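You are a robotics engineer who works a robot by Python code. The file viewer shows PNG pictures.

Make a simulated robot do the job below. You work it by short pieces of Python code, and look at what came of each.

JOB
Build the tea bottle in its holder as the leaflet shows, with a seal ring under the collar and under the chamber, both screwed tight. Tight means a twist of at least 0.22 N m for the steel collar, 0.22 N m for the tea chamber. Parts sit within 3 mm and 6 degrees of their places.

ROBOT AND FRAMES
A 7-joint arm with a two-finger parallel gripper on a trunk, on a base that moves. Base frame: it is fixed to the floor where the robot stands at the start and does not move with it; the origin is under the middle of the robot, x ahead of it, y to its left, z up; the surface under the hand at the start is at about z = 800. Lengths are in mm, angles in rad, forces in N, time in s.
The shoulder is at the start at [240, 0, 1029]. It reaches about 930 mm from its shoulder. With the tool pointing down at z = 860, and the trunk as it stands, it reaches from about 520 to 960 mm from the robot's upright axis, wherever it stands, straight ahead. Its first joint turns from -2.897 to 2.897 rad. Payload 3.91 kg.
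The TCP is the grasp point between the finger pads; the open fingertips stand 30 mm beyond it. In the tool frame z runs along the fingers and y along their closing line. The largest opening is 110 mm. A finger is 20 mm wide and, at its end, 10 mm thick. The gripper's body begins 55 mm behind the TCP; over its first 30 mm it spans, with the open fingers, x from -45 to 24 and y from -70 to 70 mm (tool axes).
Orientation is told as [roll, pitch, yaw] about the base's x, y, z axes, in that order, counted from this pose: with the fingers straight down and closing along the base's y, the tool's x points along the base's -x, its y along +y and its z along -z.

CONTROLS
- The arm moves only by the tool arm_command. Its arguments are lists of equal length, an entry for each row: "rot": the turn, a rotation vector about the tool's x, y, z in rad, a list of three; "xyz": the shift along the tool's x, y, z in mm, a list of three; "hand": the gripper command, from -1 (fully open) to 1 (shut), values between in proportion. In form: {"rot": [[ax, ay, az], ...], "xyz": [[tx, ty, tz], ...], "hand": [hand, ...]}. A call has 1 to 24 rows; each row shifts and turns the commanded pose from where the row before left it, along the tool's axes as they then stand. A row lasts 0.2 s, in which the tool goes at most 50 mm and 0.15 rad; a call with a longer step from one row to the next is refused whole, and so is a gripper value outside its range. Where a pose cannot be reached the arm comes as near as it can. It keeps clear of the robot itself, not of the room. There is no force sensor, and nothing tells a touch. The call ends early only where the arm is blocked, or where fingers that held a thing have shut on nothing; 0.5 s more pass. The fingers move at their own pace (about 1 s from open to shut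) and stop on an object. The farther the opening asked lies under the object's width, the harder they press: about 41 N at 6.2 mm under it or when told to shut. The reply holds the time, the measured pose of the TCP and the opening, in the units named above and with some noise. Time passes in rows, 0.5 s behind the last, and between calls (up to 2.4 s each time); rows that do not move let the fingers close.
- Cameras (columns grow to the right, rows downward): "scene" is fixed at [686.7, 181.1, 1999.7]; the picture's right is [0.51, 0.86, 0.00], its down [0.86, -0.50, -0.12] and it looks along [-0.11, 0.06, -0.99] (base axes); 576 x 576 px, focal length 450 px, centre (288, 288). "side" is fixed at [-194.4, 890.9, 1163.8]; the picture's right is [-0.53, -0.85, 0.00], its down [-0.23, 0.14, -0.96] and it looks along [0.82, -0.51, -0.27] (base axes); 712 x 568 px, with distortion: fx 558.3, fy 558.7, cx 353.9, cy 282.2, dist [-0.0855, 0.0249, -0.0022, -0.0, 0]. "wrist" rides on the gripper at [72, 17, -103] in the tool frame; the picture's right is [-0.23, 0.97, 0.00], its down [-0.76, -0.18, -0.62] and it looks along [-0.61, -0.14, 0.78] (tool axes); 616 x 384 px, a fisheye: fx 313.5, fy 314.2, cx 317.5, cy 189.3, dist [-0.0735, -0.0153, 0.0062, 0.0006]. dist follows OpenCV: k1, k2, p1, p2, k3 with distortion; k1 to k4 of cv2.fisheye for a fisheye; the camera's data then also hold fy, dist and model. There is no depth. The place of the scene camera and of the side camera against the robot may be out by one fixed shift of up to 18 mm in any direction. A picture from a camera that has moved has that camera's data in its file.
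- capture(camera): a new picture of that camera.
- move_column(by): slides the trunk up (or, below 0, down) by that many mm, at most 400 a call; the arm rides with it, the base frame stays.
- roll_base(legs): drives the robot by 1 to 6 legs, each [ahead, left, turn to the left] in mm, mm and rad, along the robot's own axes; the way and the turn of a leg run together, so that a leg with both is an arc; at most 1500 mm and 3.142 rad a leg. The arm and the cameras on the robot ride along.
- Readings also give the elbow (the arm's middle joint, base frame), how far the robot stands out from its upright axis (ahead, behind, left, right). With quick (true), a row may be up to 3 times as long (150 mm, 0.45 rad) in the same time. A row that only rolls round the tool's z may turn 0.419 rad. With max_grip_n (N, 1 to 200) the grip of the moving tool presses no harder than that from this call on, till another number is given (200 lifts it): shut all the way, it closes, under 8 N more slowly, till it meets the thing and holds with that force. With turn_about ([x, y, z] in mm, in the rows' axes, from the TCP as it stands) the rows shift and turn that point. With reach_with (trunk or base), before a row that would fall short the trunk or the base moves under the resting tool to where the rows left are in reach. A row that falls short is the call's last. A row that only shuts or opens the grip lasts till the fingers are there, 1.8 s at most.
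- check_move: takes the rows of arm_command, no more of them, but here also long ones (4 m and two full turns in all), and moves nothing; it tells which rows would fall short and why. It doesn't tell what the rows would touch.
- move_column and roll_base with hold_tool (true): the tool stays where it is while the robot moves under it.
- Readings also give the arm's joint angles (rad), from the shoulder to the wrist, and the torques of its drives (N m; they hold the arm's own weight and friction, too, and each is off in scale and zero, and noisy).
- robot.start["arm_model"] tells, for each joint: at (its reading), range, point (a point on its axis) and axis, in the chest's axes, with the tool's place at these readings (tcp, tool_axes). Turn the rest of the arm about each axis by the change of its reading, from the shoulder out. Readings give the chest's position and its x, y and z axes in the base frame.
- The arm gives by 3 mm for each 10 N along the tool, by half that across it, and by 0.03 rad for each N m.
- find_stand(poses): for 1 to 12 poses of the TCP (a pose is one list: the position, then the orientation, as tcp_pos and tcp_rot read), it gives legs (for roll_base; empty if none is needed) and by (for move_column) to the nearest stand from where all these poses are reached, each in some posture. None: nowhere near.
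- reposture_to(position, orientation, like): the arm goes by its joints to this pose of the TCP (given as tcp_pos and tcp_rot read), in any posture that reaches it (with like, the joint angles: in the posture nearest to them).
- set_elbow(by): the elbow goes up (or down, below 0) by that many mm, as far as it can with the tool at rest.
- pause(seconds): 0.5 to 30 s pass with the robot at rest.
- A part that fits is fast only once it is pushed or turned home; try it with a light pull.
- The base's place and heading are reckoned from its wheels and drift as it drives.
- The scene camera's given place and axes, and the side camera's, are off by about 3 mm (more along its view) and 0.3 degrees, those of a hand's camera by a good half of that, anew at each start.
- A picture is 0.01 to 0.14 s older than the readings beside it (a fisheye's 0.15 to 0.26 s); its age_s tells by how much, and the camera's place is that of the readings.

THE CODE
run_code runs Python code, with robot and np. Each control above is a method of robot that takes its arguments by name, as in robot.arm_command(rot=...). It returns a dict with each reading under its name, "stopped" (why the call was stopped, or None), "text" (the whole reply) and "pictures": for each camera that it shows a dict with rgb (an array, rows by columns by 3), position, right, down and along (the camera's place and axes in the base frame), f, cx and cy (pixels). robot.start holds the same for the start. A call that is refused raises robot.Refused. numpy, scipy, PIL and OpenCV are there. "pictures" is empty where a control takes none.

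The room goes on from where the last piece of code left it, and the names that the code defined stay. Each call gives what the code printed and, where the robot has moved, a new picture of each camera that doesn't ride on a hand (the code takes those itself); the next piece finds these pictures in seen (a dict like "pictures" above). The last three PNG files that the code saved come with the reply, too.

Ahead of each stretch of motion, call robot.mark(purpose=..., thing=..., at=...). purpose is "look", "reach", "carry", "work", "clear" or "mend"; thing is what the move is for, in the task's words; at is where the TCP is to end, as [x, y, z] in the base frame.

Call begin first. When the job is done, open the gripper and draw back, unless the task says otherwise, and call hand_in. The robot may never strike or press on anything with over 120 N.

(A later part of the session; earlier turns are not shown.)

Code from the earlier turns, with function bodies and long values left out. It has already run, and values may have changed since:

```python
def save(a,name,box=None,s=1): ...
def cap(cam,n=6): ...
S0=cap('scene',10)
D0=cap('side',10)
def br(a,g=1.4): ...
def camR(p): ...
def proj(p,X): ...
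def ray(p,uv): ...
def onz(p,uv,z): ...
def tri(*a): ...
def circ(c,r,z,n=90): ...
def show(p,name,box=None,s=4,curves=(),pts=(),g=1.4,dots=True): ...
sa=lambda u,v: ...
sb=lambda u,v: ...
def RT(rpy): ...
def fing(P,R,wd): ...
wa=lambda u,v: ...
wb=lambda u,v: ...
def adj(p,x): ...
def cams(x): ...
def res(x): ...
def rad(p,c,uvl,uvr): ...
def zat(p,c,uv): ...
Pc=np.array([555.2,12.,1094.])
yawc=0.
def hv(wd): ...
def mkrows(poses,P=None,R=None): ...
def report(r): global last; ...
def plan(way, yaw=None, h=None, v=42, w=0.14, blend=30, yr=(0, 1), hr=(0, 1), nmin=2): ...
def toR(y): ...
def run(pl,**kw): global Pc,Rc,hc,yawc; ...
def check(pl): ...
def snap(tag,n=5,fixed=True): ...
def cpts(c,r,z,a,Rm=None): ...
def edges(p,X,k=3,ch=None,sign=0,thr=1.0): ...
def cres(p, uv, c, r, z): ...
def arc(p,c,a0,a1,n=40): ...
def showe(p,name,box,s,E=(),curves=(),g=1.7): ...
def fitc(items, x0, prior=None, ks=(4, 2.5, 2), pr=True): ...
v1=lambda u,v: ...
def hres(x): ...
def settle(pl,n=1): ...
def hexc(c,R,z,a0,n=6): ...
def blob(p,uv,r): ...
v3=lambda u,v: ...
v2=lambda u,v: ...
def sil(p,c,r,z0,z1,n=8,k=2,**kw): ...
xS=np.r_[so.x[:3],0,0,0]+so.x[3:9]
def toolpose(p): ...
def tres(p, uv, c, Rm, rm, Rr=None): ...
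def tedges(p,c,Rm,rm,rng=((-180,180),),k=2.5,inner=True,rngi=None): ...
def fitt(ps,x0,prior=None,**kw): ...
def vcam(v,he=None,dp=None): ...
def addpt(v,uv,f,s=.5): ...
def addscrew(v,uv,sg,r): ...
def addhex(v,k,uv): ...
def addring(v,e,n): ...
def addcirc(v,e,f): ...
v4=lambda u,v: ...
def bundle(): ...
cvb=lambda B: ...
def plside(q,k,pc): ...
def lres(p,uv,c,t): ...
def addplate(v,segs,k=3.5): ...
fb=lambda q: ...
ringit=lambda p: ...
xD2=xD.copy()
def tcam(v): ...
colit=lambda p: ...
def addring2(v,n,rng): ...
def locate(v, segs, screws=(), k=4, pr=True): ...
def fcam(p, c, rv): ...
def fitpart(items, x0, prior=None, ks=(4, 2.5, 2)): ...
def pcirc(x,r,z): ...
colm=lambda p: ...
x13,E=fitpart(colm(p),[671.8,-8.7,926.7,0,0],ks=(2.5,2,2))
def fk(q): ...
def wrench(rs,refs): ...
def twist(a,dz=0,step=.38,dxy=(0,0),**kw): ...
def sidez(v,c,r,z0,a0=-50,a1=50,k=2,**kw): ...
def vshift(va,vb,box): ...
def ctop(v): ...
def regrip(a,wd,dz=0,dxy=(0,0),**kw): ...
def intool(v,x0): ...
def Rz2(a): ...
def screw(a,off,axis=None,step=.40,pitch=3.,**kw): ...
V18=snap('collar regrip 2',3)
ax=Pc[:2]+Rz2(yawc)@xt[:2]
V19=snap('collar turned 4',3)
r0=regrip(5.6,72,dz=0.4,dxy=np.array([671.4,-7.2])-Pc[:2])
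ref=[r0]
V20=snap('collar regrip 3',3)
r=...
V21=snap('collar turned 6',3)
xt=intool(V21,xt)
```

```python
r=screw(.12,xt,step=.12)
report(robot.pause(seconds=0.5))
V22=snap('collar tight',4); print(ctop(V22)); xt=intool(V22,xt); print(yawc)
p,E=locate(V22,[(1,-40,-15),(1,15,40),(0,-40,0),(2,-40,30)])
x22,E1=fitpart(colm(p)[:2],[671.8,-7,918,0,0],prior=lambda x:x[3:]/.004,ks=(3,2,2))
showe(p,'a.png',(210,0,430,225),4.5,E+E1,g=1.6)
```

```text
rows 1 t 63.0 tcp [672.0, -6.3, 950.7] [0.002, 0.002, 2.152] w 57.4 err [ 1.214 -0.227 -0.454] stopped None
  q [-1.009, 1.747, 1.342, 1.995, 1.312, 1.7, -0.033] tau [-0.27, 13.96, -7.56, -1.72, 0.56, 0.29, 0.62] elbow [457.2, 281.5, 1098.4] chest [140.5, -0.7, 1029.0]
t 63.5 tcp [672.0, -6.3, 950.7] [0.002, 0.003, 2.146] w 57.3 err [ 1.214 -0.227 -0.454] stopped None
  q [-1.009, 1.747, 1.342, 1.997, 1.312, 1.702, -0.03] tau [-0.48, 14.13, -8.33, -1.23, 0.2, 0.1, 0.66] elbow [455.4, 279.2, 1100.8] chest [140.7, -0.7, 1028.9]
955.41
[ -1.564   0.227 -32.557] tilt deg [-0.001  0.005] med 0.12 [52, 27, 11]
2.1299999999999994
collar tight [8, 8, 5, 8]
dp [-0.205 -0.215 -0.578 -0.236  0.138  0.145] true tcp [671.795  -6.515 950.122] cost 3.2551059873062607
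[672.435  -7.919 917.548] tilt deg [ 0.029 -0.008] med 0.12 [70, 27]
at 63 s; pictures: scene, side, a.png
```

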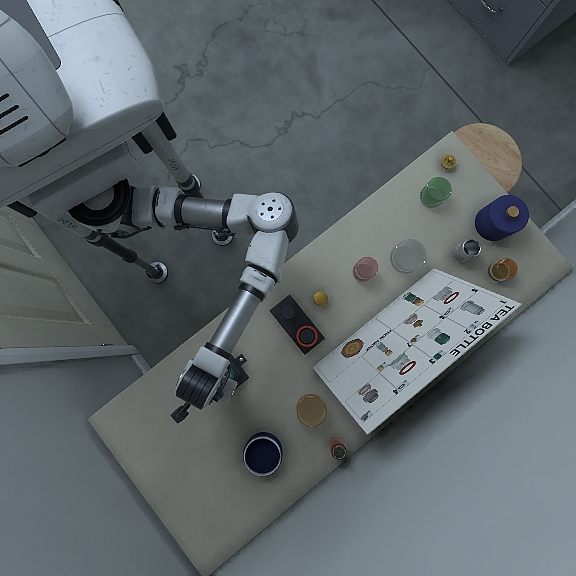

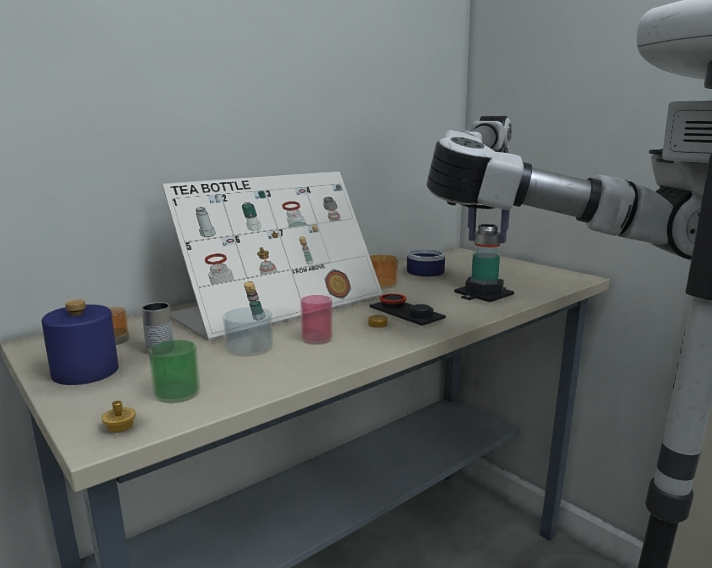

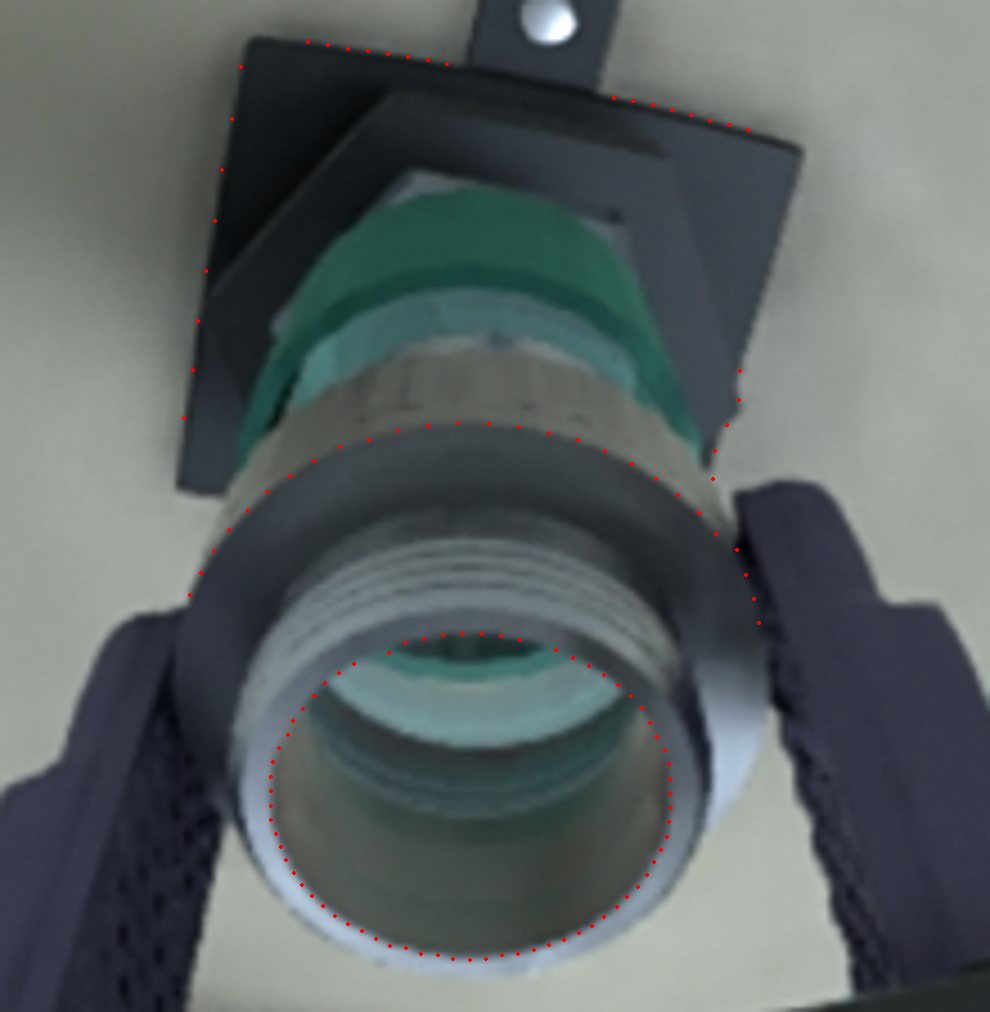

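```python
robot.mark(purpose='clear',thing='steel collar',at=[671,-7,1000])
run([(Pc.copy(),yawc,hv(78))])
robot.mark(purpose='reach',thing='seal ring',at=[698,228,846.5])
run(plan([(Pc[0],Pc[1]-1,1015),(697,228,975),(697,228,870)],blend=[25,70]))
report(robot.pause(seconds=0.5))
V23=snap('over ring2')
p=vcam(V23)
x0,E=fitc(ringit(p)[:3],[698,228,27.5,22.4,823,818],prior=lambda x:[(x[2]-27.5)*100,(x[3]-22.4)*10,(x[4]-x[5]-5)*10],ks=(5,3,2))
x0b,E=fitc(ringit(p)[:3],x0,prior=lambda x:[(x[4]-822.8)*100,(x[4]-x[5]-5)*10],ks=(3,2))
showe(p,'a.png',(160,0,480,240),3.5,E,g=1.6)
show(adj(V23['D'],xD2),'b.png',(365,200,535,330),7)
```

```text
rows 1 t 64.2 tcp [672.0, -6.3, 950.7] [0.001, 0.001, 2.13] w 78.2 err [ 1.214 -0.227 -0.454] stopped None
  q [-1.009, 1.745, 1.34, 1.997, 1.312, 1.702, -0.016] tau [-0.07, 13.64, -8.76, -1.76, 0.03, 0.09, 0.1] elbow [455.4, 279.2, 1100.8] chest [140.7, -0.7, 1028.9]
rows 11 t 66.8 tcp [696.8, 228.0, 870.2] [0.001, 0.0, 2.129] w 78.2 err [-0.2  0.   0.2] stopped None
  q [-1.346, 1.669, 1.538, 1.759, 1.468, 1.587, 0.595] tau [-0.73, 16.3, -9.21, -0.6, -0.03, -0.06, 0.03] elbow [353.7, 341.0, 1065.3] chest [138.9, 0.8, 1030.4]
t 67.3 tcp [696.8, 227.9, 870.7] [0.001, 0.001, 2.129] w 78.2 err [-0.2 -0.1  0.7] stopped None
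  q [-1.346, 1.669, 1.536, 1.761, 1.466, 1.587, 0.595] tau [-0.81, 16.62, -9.69, -0.71, -0.09, 0.0, 0.09] elbow [353.7, 341.0, 1065.3] chest [138.9, 0.8, 1030.3]
[697.033 229.206  27.5    21.99  823.389 818.382] med [(30, 0.1), (24, 0.19), (28, 0.11)]
[696.956 229.451  27.631  22.01  822.8   817.798] med [(30, 0.1), (24, 0.15), (28, 0.1)]
at 67 s; pictures: scene, side, a.png, b.png
```

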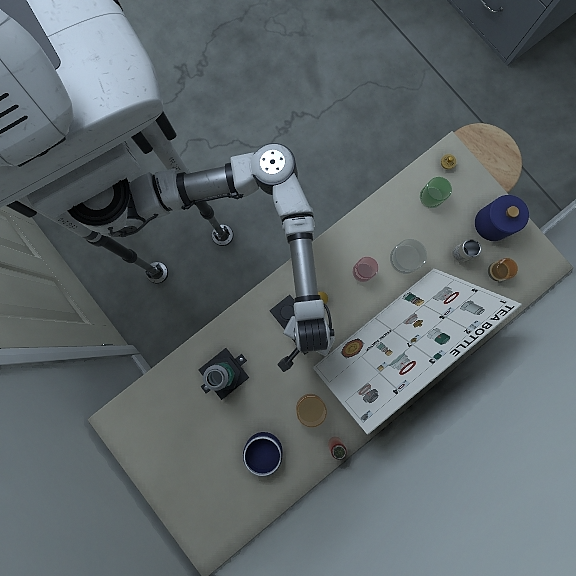

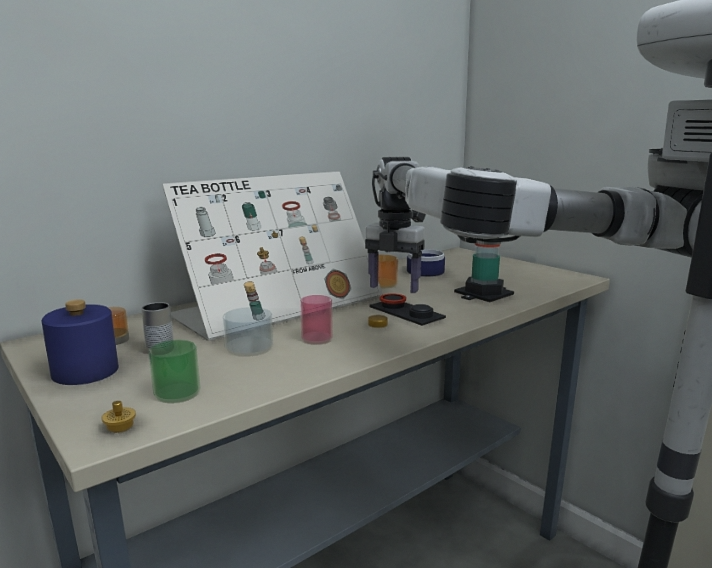

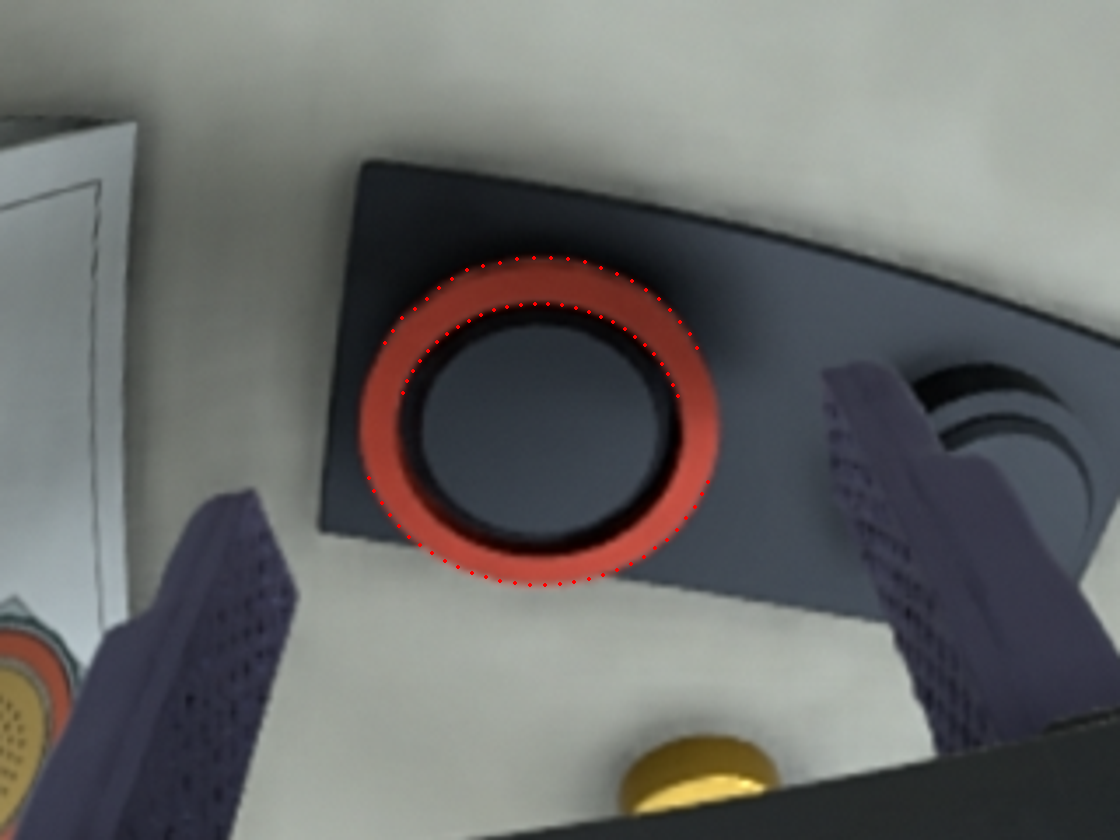

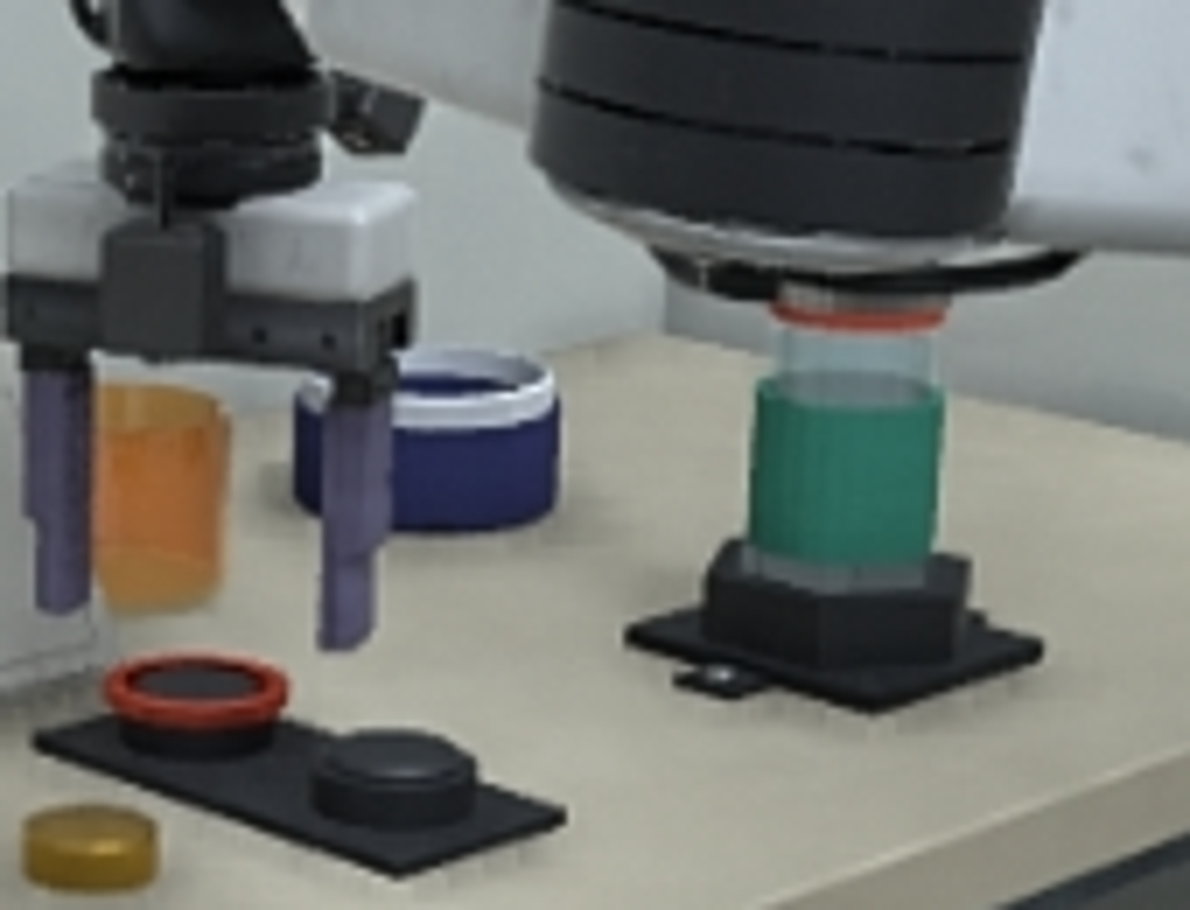

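```python
robot.mark(purpose='reach',thing='seal ring',at=[697,229.3,846.3])
pl=plan([(697.2,229.4,845.8)],h=hv(68),v=15,hr=(0,.6)); pl+=[(pl[-1][0],yawc,1.0)]
r=run(pl,max_grip_n=15)
V24=snap('ring2 gripped',3)
x0,E=fitc(ringit(tcam(V24))[:3],[0,0,27.5,22.2,-23.3,-28.3],prior=lambda x:[(x[2]-27.5)*100,(x[4]-x[5]-5)*10],ks=(5,3,2))
assert 52<r['grip_width']<56 and x0[4]>-26.5 and abs(x0[0])<3
robot.mark(purpose='carry',thing='seal ring',at=[672,-8,969])
o=Rz2(yawc)@x0[:2]; T=np.array([670.6,-8.0])-o; print(T)
run(plan([(697.2,229.4,882),(690,160,1008),(T[0],T[1],1008),(T[0],T[1],991)],blend=[20,70,14]))
report(robot.pause(seconds=0.5))
V25=snap('ring2 over collar')
p,E=locate(V25,[(1,-40,-15),(1,15,40),(0,0,40),(2,-40,30)])
xr,Er=fitc(ringit(p),np.r_[np.array(last['tcp_pos'][:2])+o,27.5,22.3,last['tcp_pos'][2]+x0[4],last['tcp_pos'][2]+x0[5]],prior=lambda x:[(x[2]-27.5)*100],ks=(4,2,2))
showe(p,'a.png',(220,10,420,210),5.5,E+Er,[circ((672.2,-8),17.33,955.5),circ((672.2,-8),29,938.8)],g=1.6)
show(adj(V25['D'],xD2),'c.png',(460,200,520,265),14,curves=[circ(xr,27.5,xr[5]),circ((672.2,-8),20,955.5)])
```

```text
rows 3 t 70.0 tcp [697.8, 229.5, 843.9] [0.002, 0.001, 2.129] w 54.2 err [ 0.6  0.1 -1.9] stopped None
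  q [-1.346, 1.639, 1.574, 1.761, 1.501, 1.555, 0.599] tau [-0.53, 16.05, -9.36, -0.61, -0.06, -0.07, 0.03] elbow [355.6, 343.3, 1055.8] chest [138.9, 0.8, 1030.3]
[ -0.367   0.178  27.5    21.901 -22.064 -27.066] med [(30, 0.1), (24, 0.11), (28, 0.1)]
[670.556  -7.594]
rows 11 t 72.6 tcp [670.7, -10.0, 991.0] [-0.001, 0.0, 2.129] w 54.2 err [ 0.144 -2.406  0.   ] stopped None
  q [-1.026, 1.918, 1.351, 1.955, 1.166, 1.634, 0.033] tau [-0.44, 12.85, -7.93, -2.58, 0.07, -0.09, 0.09] elbow [440.8, 271.6, 1157.3] chest [138.9, 0.9, 1030.4]
t 73.1 tcp [670.8, -9.9, 990.7] [-0.001, 0.0, 2.129] w 54.2 err [ 0.244 -2.306 -0.3  ] stopped None
  q [-1.028, 1.918, 1.351, 1.955, 1.168, 1.634, 0.033] tau [-0.35, 12.89, -8.61, -2.95, -0.03, -0.02, 0.0] elbow [440.8, 271.6, 1157.3] chest [138.9, 0.8, 1030.3]
ring2 over collar [8, 8, 8, 8]
dp [ 0.041 -0.503 -0.321 -0.489 -0.047  0.176] true tcp [670.841 -10.403 990.379] cost 1.0510025139055452
[670.972 -11.193  27.5    22.046 968.654 964.868] med [(30, 0.15), (24, 0.31), (28, 0.2), (27, 0.19)]
at 73 s; pictures: scene, side, a.png, c.png
```

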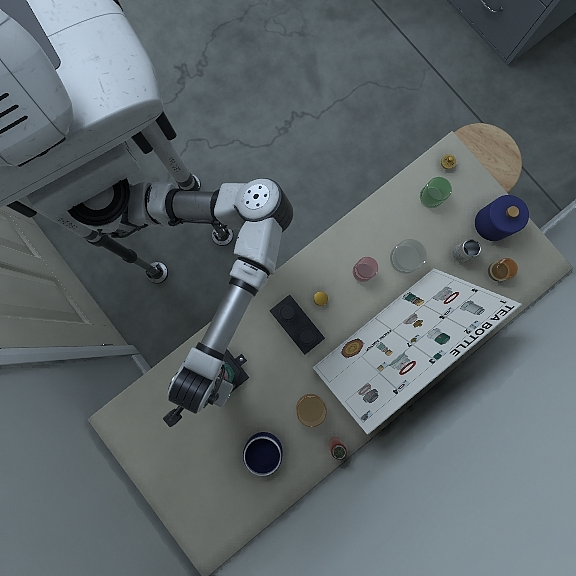

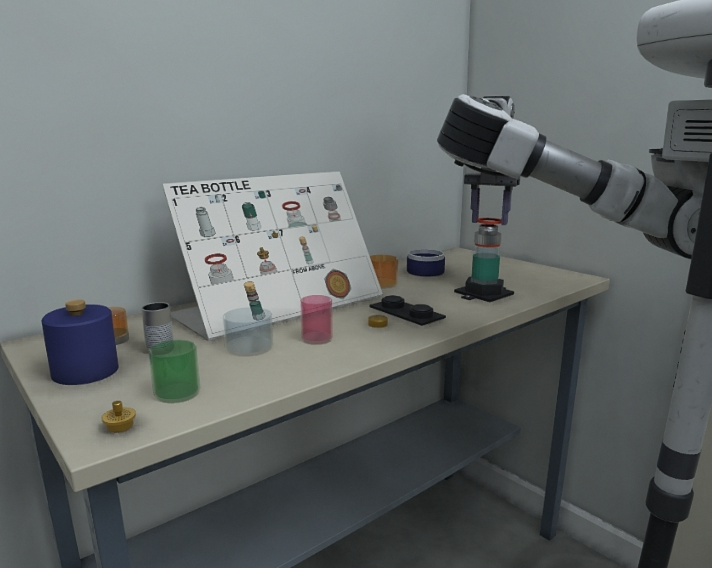

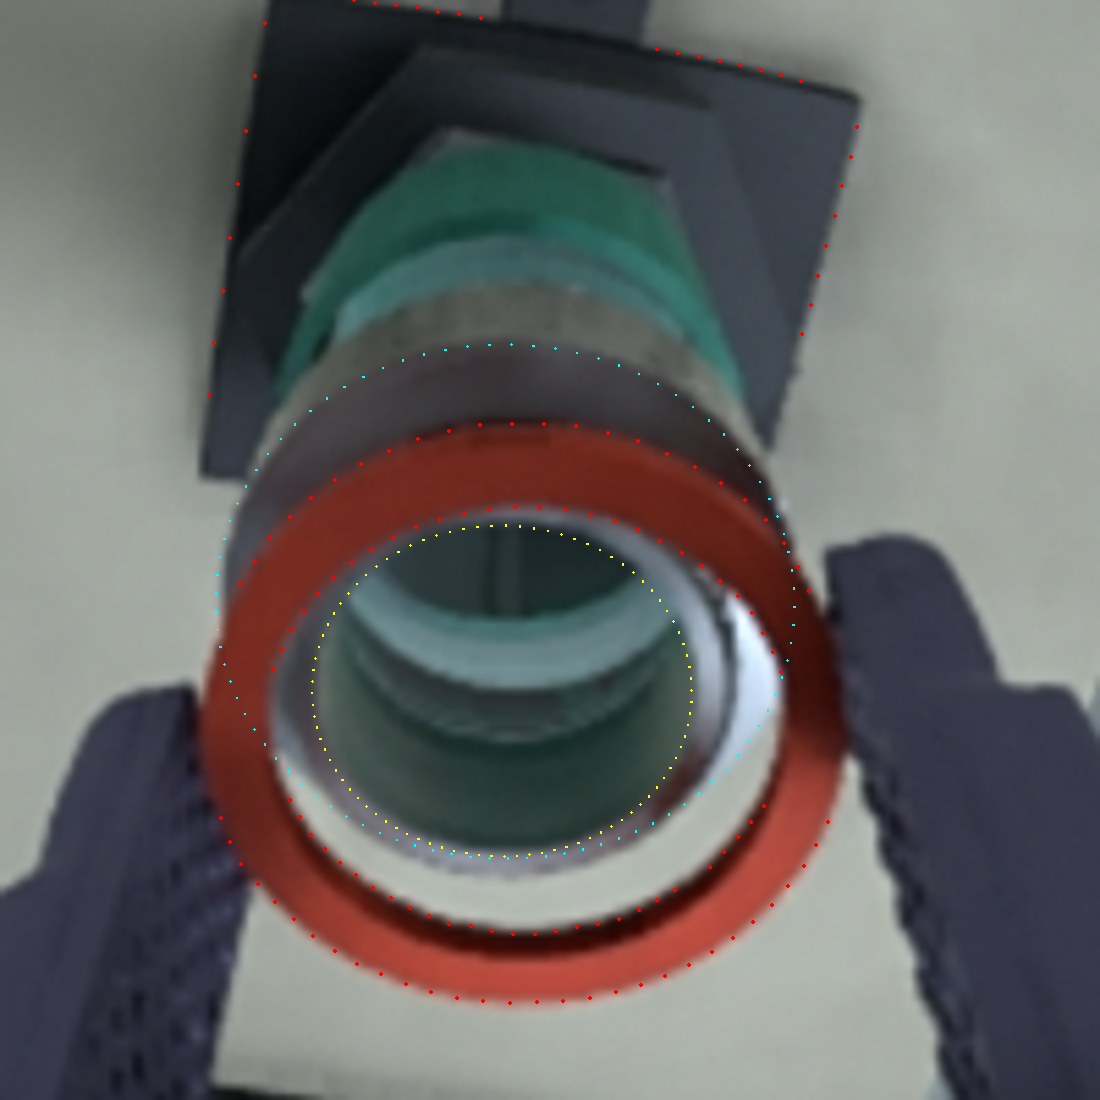

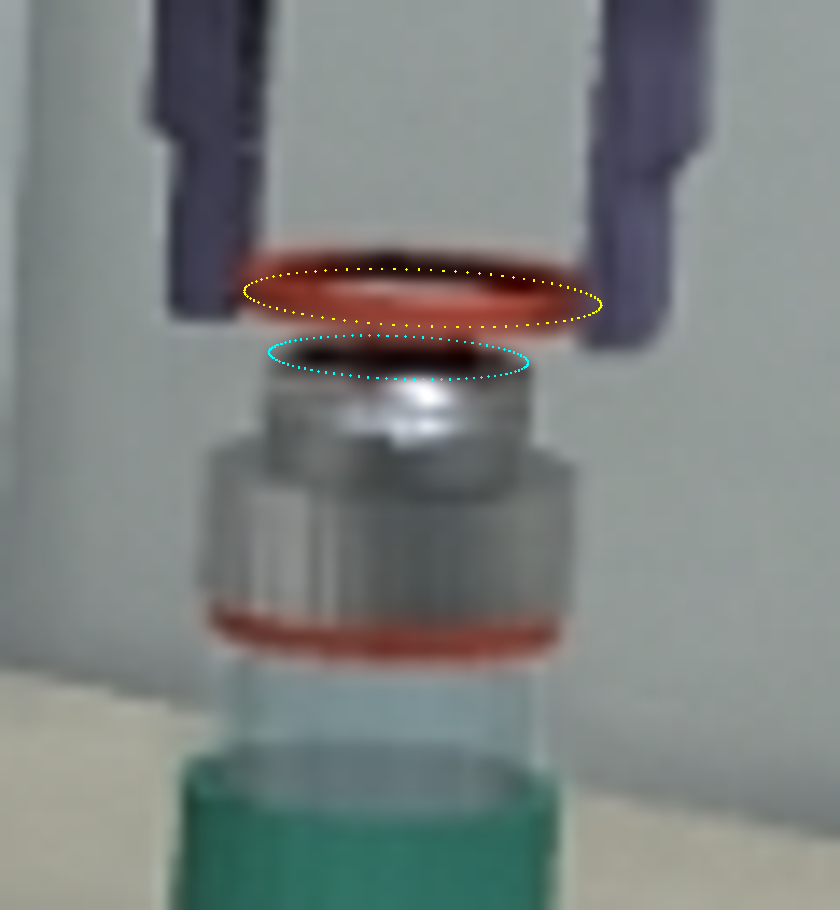

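```python
def ringcol(v,xr0):
    p,E=locate(v,[(1,-40,-15),(1,15,40),(0,0,40),(2,-40,30)])
    xr,Er=fitc([ringit(p)[i] for i in(0,2,3)],xr0,prior=lambda x:[(x[2]-27.5)*100,(x[4]-x[5]-5)*10],ks=(4,2,2))
    xk,Ek=fitpart([(p,17.33,38,60,300,{}),(p,29,21.3,-70,70,{})],[672.2,-8.2,917.5,0,0],prior=lambda x:np.r_[x[3:]/.002,(x[2]-917.5)*2],ks=(2.5,2,2))
    print('ring - collar',xr[:2]-xk[:2],'gap',xr[5]-xk[2]-38); return p,xr,xk,E+Er+Ek
p,xr,xk,E=ringcol(V25,xr)
dl=xk[:2]-xr[:2]
run([(Pc+np.r_[dl*.7,-2],yawc,1.),(Pc+np.r_[dl*.7,-5],yawc,1.)])
report(robot.pause(seconds=0.5))
V26=snap('ring2 near collar')
p,xr,xk,E=ringcol(V26,xr+[dl[0],dl[1],0,0,-5,-5])
showe(p,'a.png',(220,10,420,210),5.5,E,g=1.6)
show(adj(V26['D'],xD2),'c.png',(460,200,520,265),14,curves=[circ(xr,27.5,xr[5]),circ(xk,20,955.5)])
```

```text
ring2 over collar [8, 8, 8, 8]
dp [ 0.041 -0.503 -0.321 -0.489 -0.047  0.176] true tcp [670.841 -10.403 990.379] cost 1.0510025139055452
[670.431  -9.62   27.5    22.754 966.702 961.707] med [(30, 0.19), (28, 0.1), (27, 0.11)]
[671.953  -8.701 917.837] tilt deg [ 0.003 -0.002] med 0.2 [48, 27]
ring - collar [-1.523 -0.919] gap 5.869931330530449
rows 2 t 74.0 tcp [672.1, -8.3, 985.6] [-0.001, 0.0, 2.129] w 54.2 err [ 0.478 -1.349 -0.4  ] stopped None
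  q [-1.028, 1.911, 1.361, 1.955, 1.176, 1.627, 0.037] tau [0.19, 13.06, -8.07, -3.09, 0.01, -0.03, 0.06] elbow [446.2, 269.9, 1155.6] chest [138.9, 0.8, 1030.4]
t 74.5 tcp [672.2, -8.4, 985.5] [-0.001, 0.0, 2.129] w 54.2 err [ 0.578 -1.449 -0.5  ] stopped None
  q [-1.026, 1.911, 1.361, 1.955, 1.176, 1.627, 0.037] tau [-0.61, 13.81, -8.7, -2.8, -0.15, -0.05, 0.07] elbow [443.5, 269.5, 1156.4] chest [138.9, 0.8, 1030.3]
ring2 near collar [8, 8, 8, 8]
dp [ 0.465 -0.664 -0.142 -0.603 -0.479  0.213] true tcp [672.665  -9.064 985.358] cost 1.369307271865707
[672.169  -7.908  27.5    22.844 961.245 956.252] med [(30, 0.16), (28, 0.17), (23, 0.22)]
[671.585  -8.584 917.411] tilt deg [ 0.002 -0.01 ] med 0.22 [47, 28]
ring - collar [0.584 0.676] gap 0.8417712698795867
at 74 s; pictures: scene, side, a.png, c.png
```

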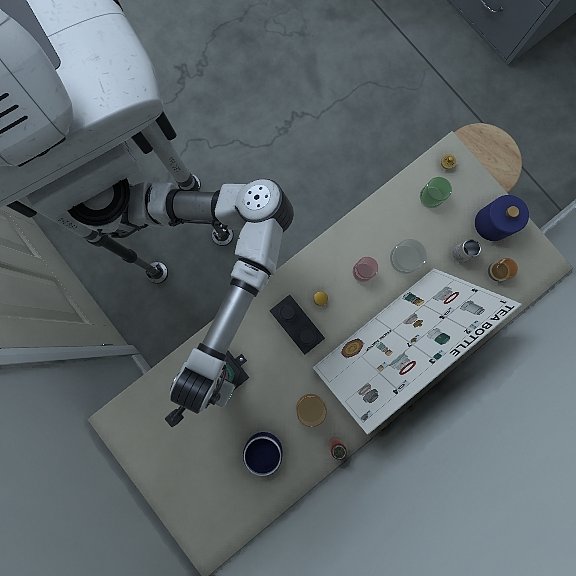

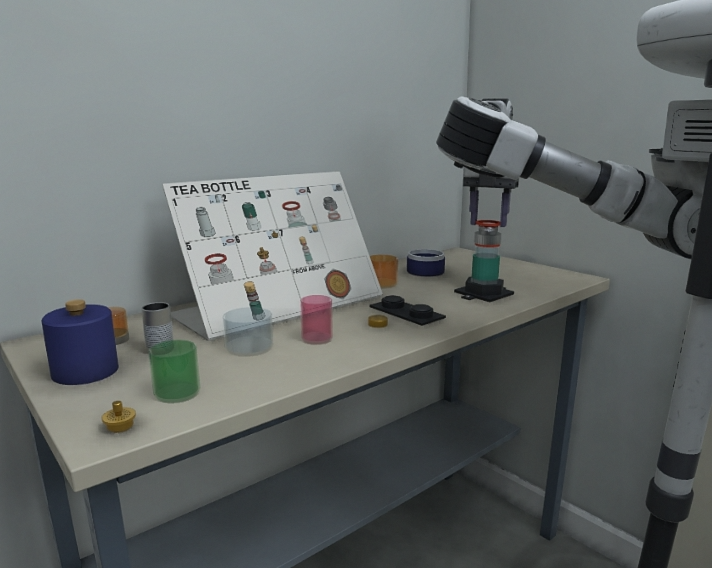

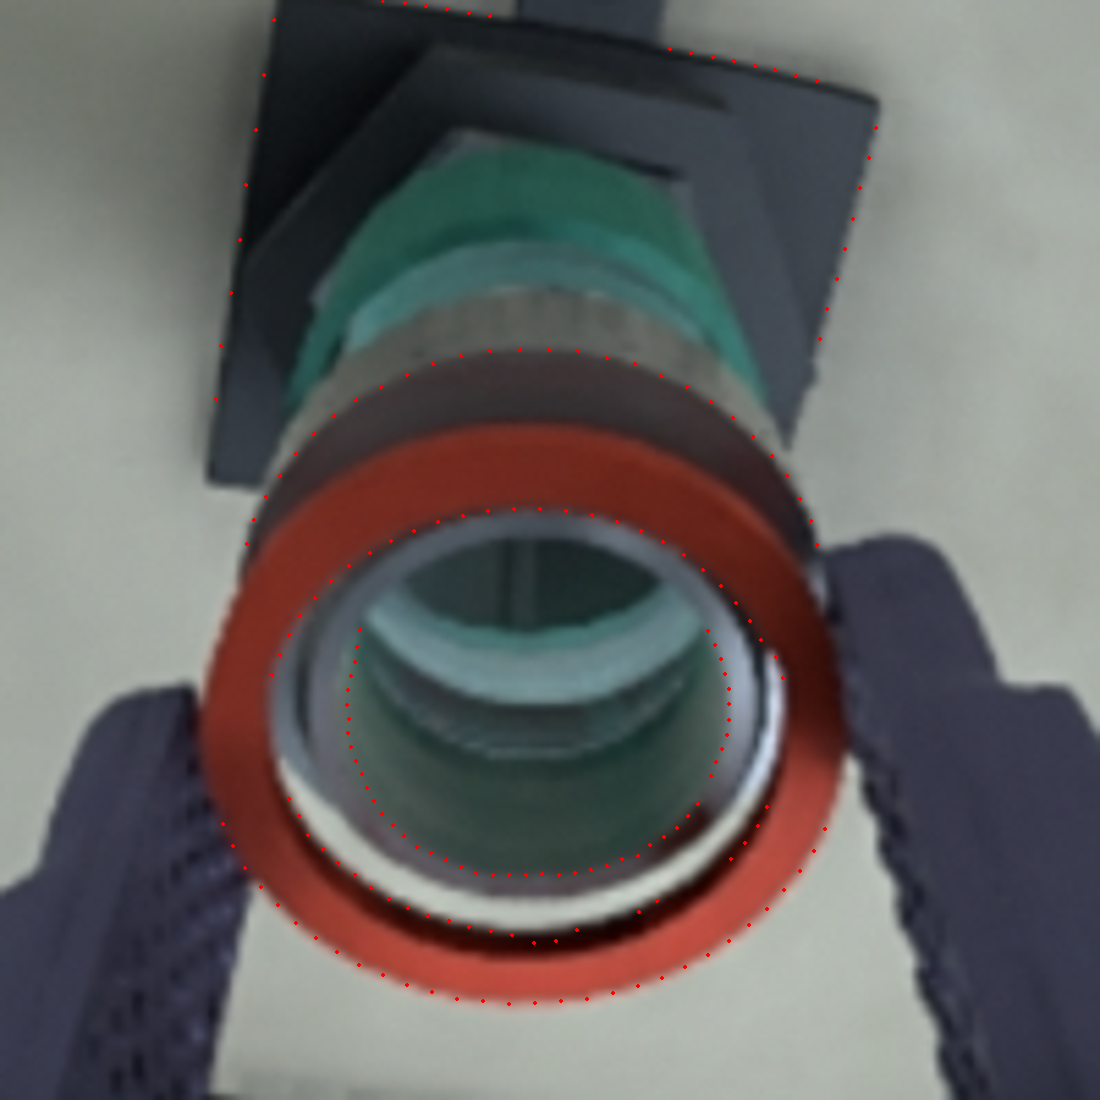

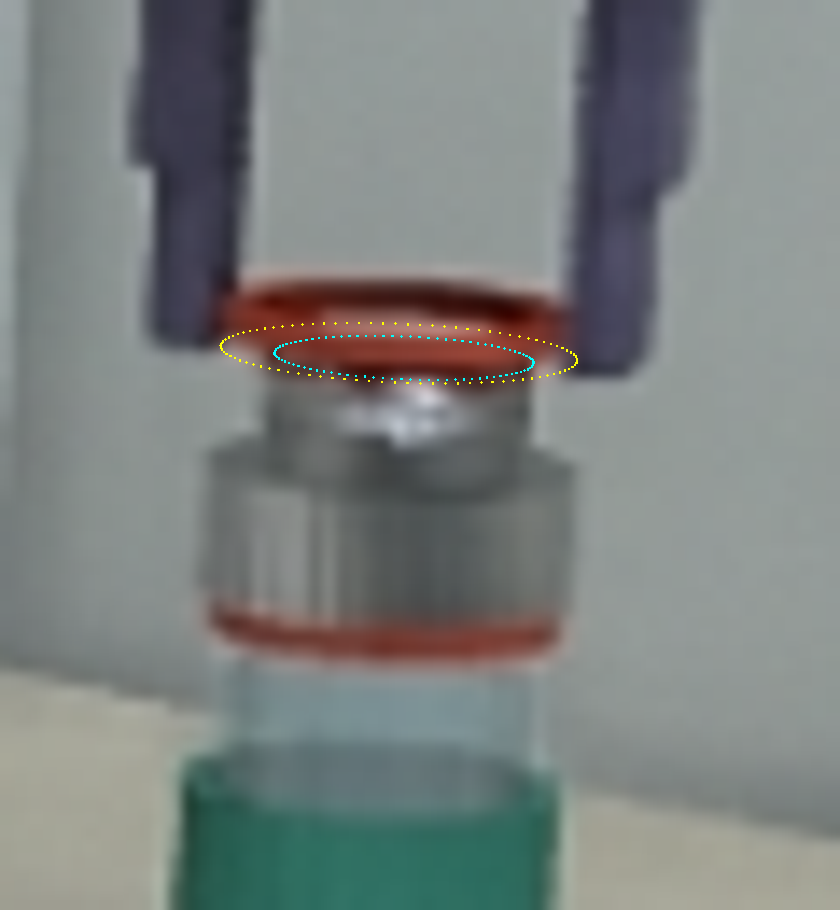

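```python
P0=Pc+[-.9,-.1,0]
run([(P0+[0,0,z],yawc,1.) for z in (-1.5,-4.5,-9,-13,-15.5)])
r=run([(Pc.copy(),yawc,1.)])
V27=snap('ring2 down',3)
show(V27['W'],'a.png',(220,10,420,210),5,g=1.6)
show(adj(V27['D'],xD2),'c.png',(460,200,520,265),14)
```

```text
rows 5 t 75.7 tcp [670.3, -7.9, 969.8] [-0.001, 0.0, 2.129] w 54.2 err [-0.422 -0.849 -0.7  ] stopped None
  q [-1.031, 1.894, 1.386, 1.977, 1.203, 1.604, 0.028] tau [-0.29, 13.01, -8.73, -2.51, 0.0, -0.09, 0.05] elbow [444.7, 274.0, 1149.9] chest [138.9, 0.8, 1030.3]
rows 1 t 76.0 tcp [670.2, -8.0, 969.8] [-0.001, 0.0, 2.129] w 54.2 err [-0.522 -0.949 -0.7  ] stopped None
  q [-1.031, 1.894, 1.386, 1.977, 1.201, 1.604, 0.028] tau [-0.65, 13.35, -8.68, -3.18, -0.03, 0.0, 0.02] elbow [444.7, 274.0, 1149.9] chest [138.9, 0.8, 1030.3]
at 76 s; pictures: scene, side, a.png, c.png
```

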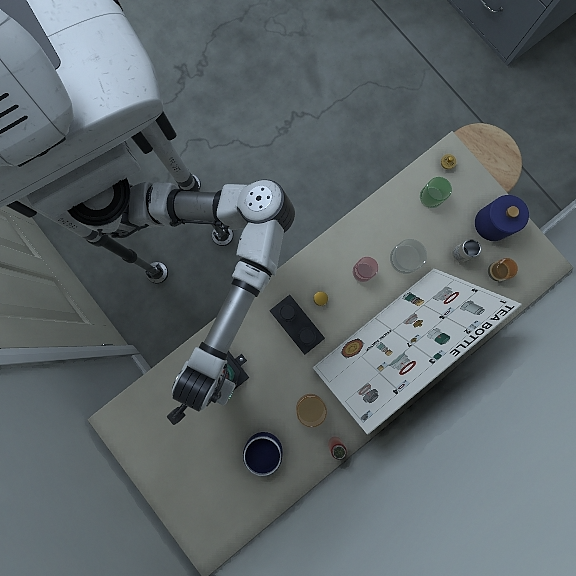

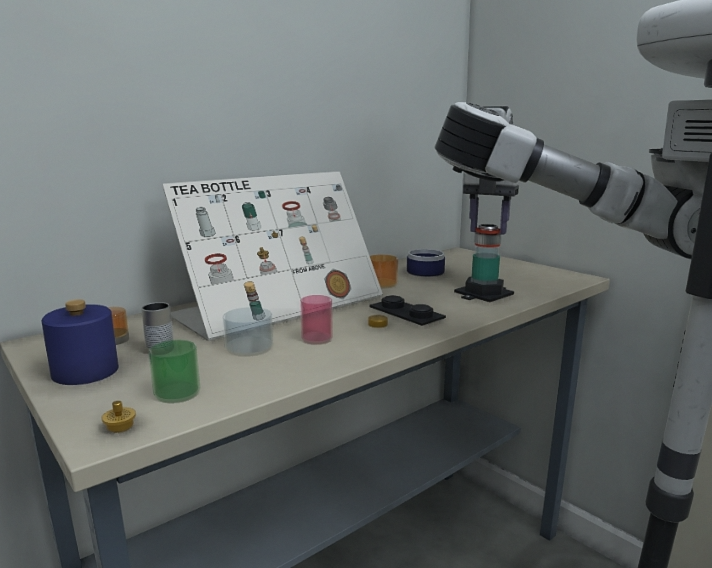

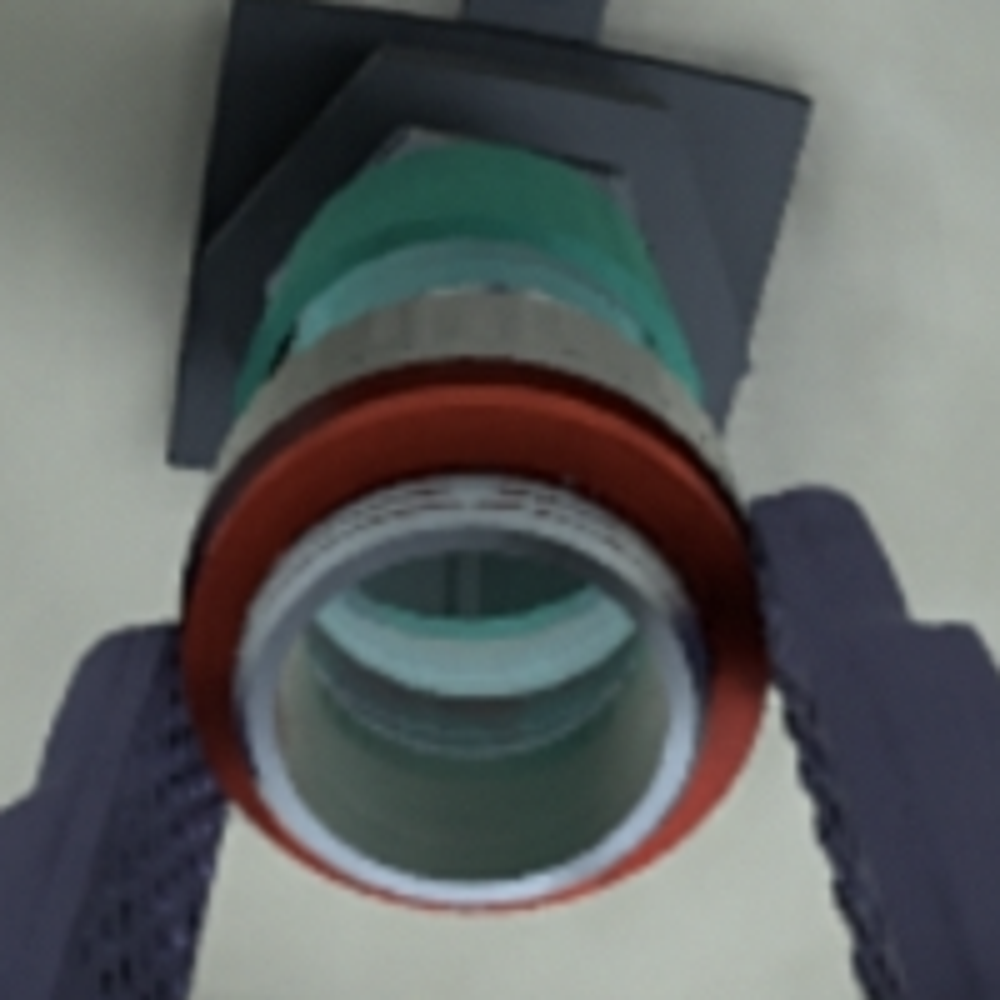

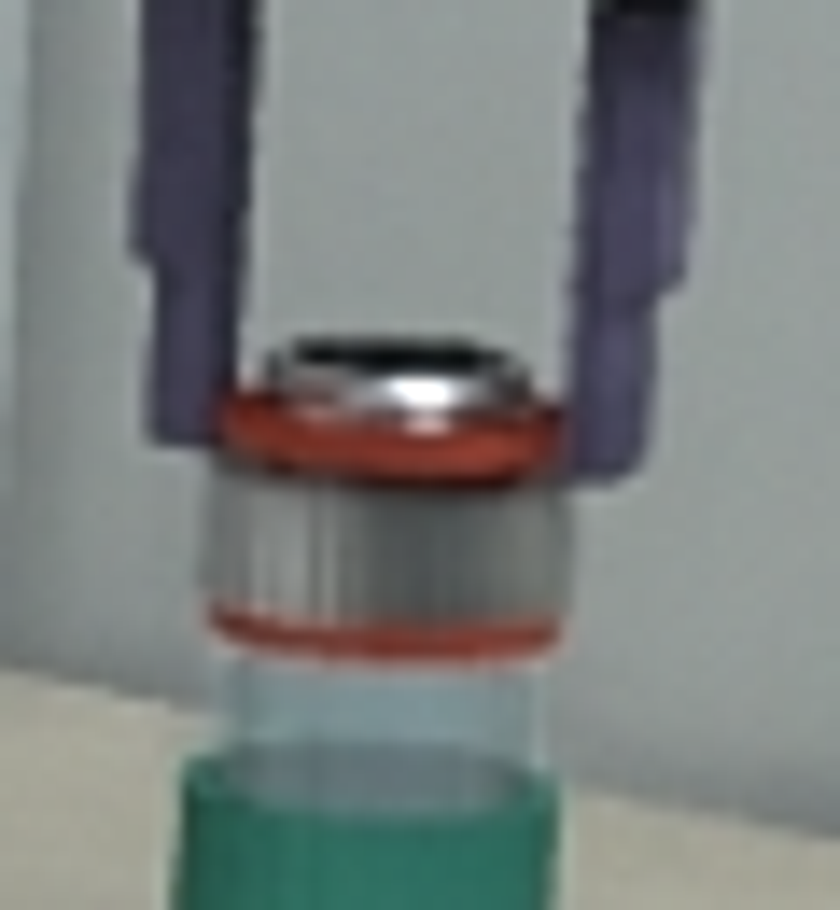

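```python
robot.mark(purpose='clear',thing='seal ring',at=[660,10,1030])
run([(Pc.copy(),yawc,hv(68))])
run(plan([(Pc[0],Pc[1],1005),(660,10,1030)],blend=15))
V28=snap('after ring2',6)
d=adj(V28['D'],xD2)
show(d,'c.png',(460,200,520,305),11,curves=[circ((672,-8.4),27.5,938.8),circ((672,-8.4),27.5,943.8)])
S2=adj(V28['S'],xS)
print('table corners',onz(S2,[(88.5,419.5),(452.5,131.5),(572,268)],800),'feet',onz(S2,[(222,236),(156,272)],20))
D2=adj(D0,xD2); 
show(D2,'a.png',(90,390,150,445),16,curves=[circ((485,806),20,815),circ((485,806),16,800),circ((485,806),6,837)])
show(adj(S0,xS),'b.png',(440,185,550,310),9,curves=[circ((810,756),27,800),circ((810,756),25,860)])
```

```text
rows 1 t 76.8 tcp [670.2, -8.0, 969.8] [-0.001, 0.0, 2.129] w 68.3 err [-0.522 -0.949 -0.7  ] stopped None
  q [-1.031, 1.894, 1.386, 1.977, 1.201, 1.604, 0.028] tau [-0.53, 13.49, -7.93, -2.83, -0.04, -0.02, 0.07] elbow [444.7, 274.0, 1149.9] chest [138.9, 0.8, 1030.3]
rows 2 t 77.7 tcp [659.0, 10.0, 1029.7] [-0.001, 0.001, 2.129] w 68.3 err [-1.   0.  -0.3] stopped None
  q [-1.091, 1.951, 1.265, 1.939, 1.103, 1.695, 0.075] tau [-0.13, 13.17, -7.96, -3.44, -0.11, 0.07, 0.01] elbow [423.7, 277.3, 1173.6] chest [139.0, 0.7, 1030.3]
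table corners [[ 593.243 -372.727  800.   ]
 [ 414.155  874.236  800.   ]
 [ 905.113  939.997  800.   ]] feet [[ 123.587  161.914   20.   ]
 [ 116.499 -172.75    20.   ]]
at 78 s; pictures: scene, side, c.png, a.png, b.png
```

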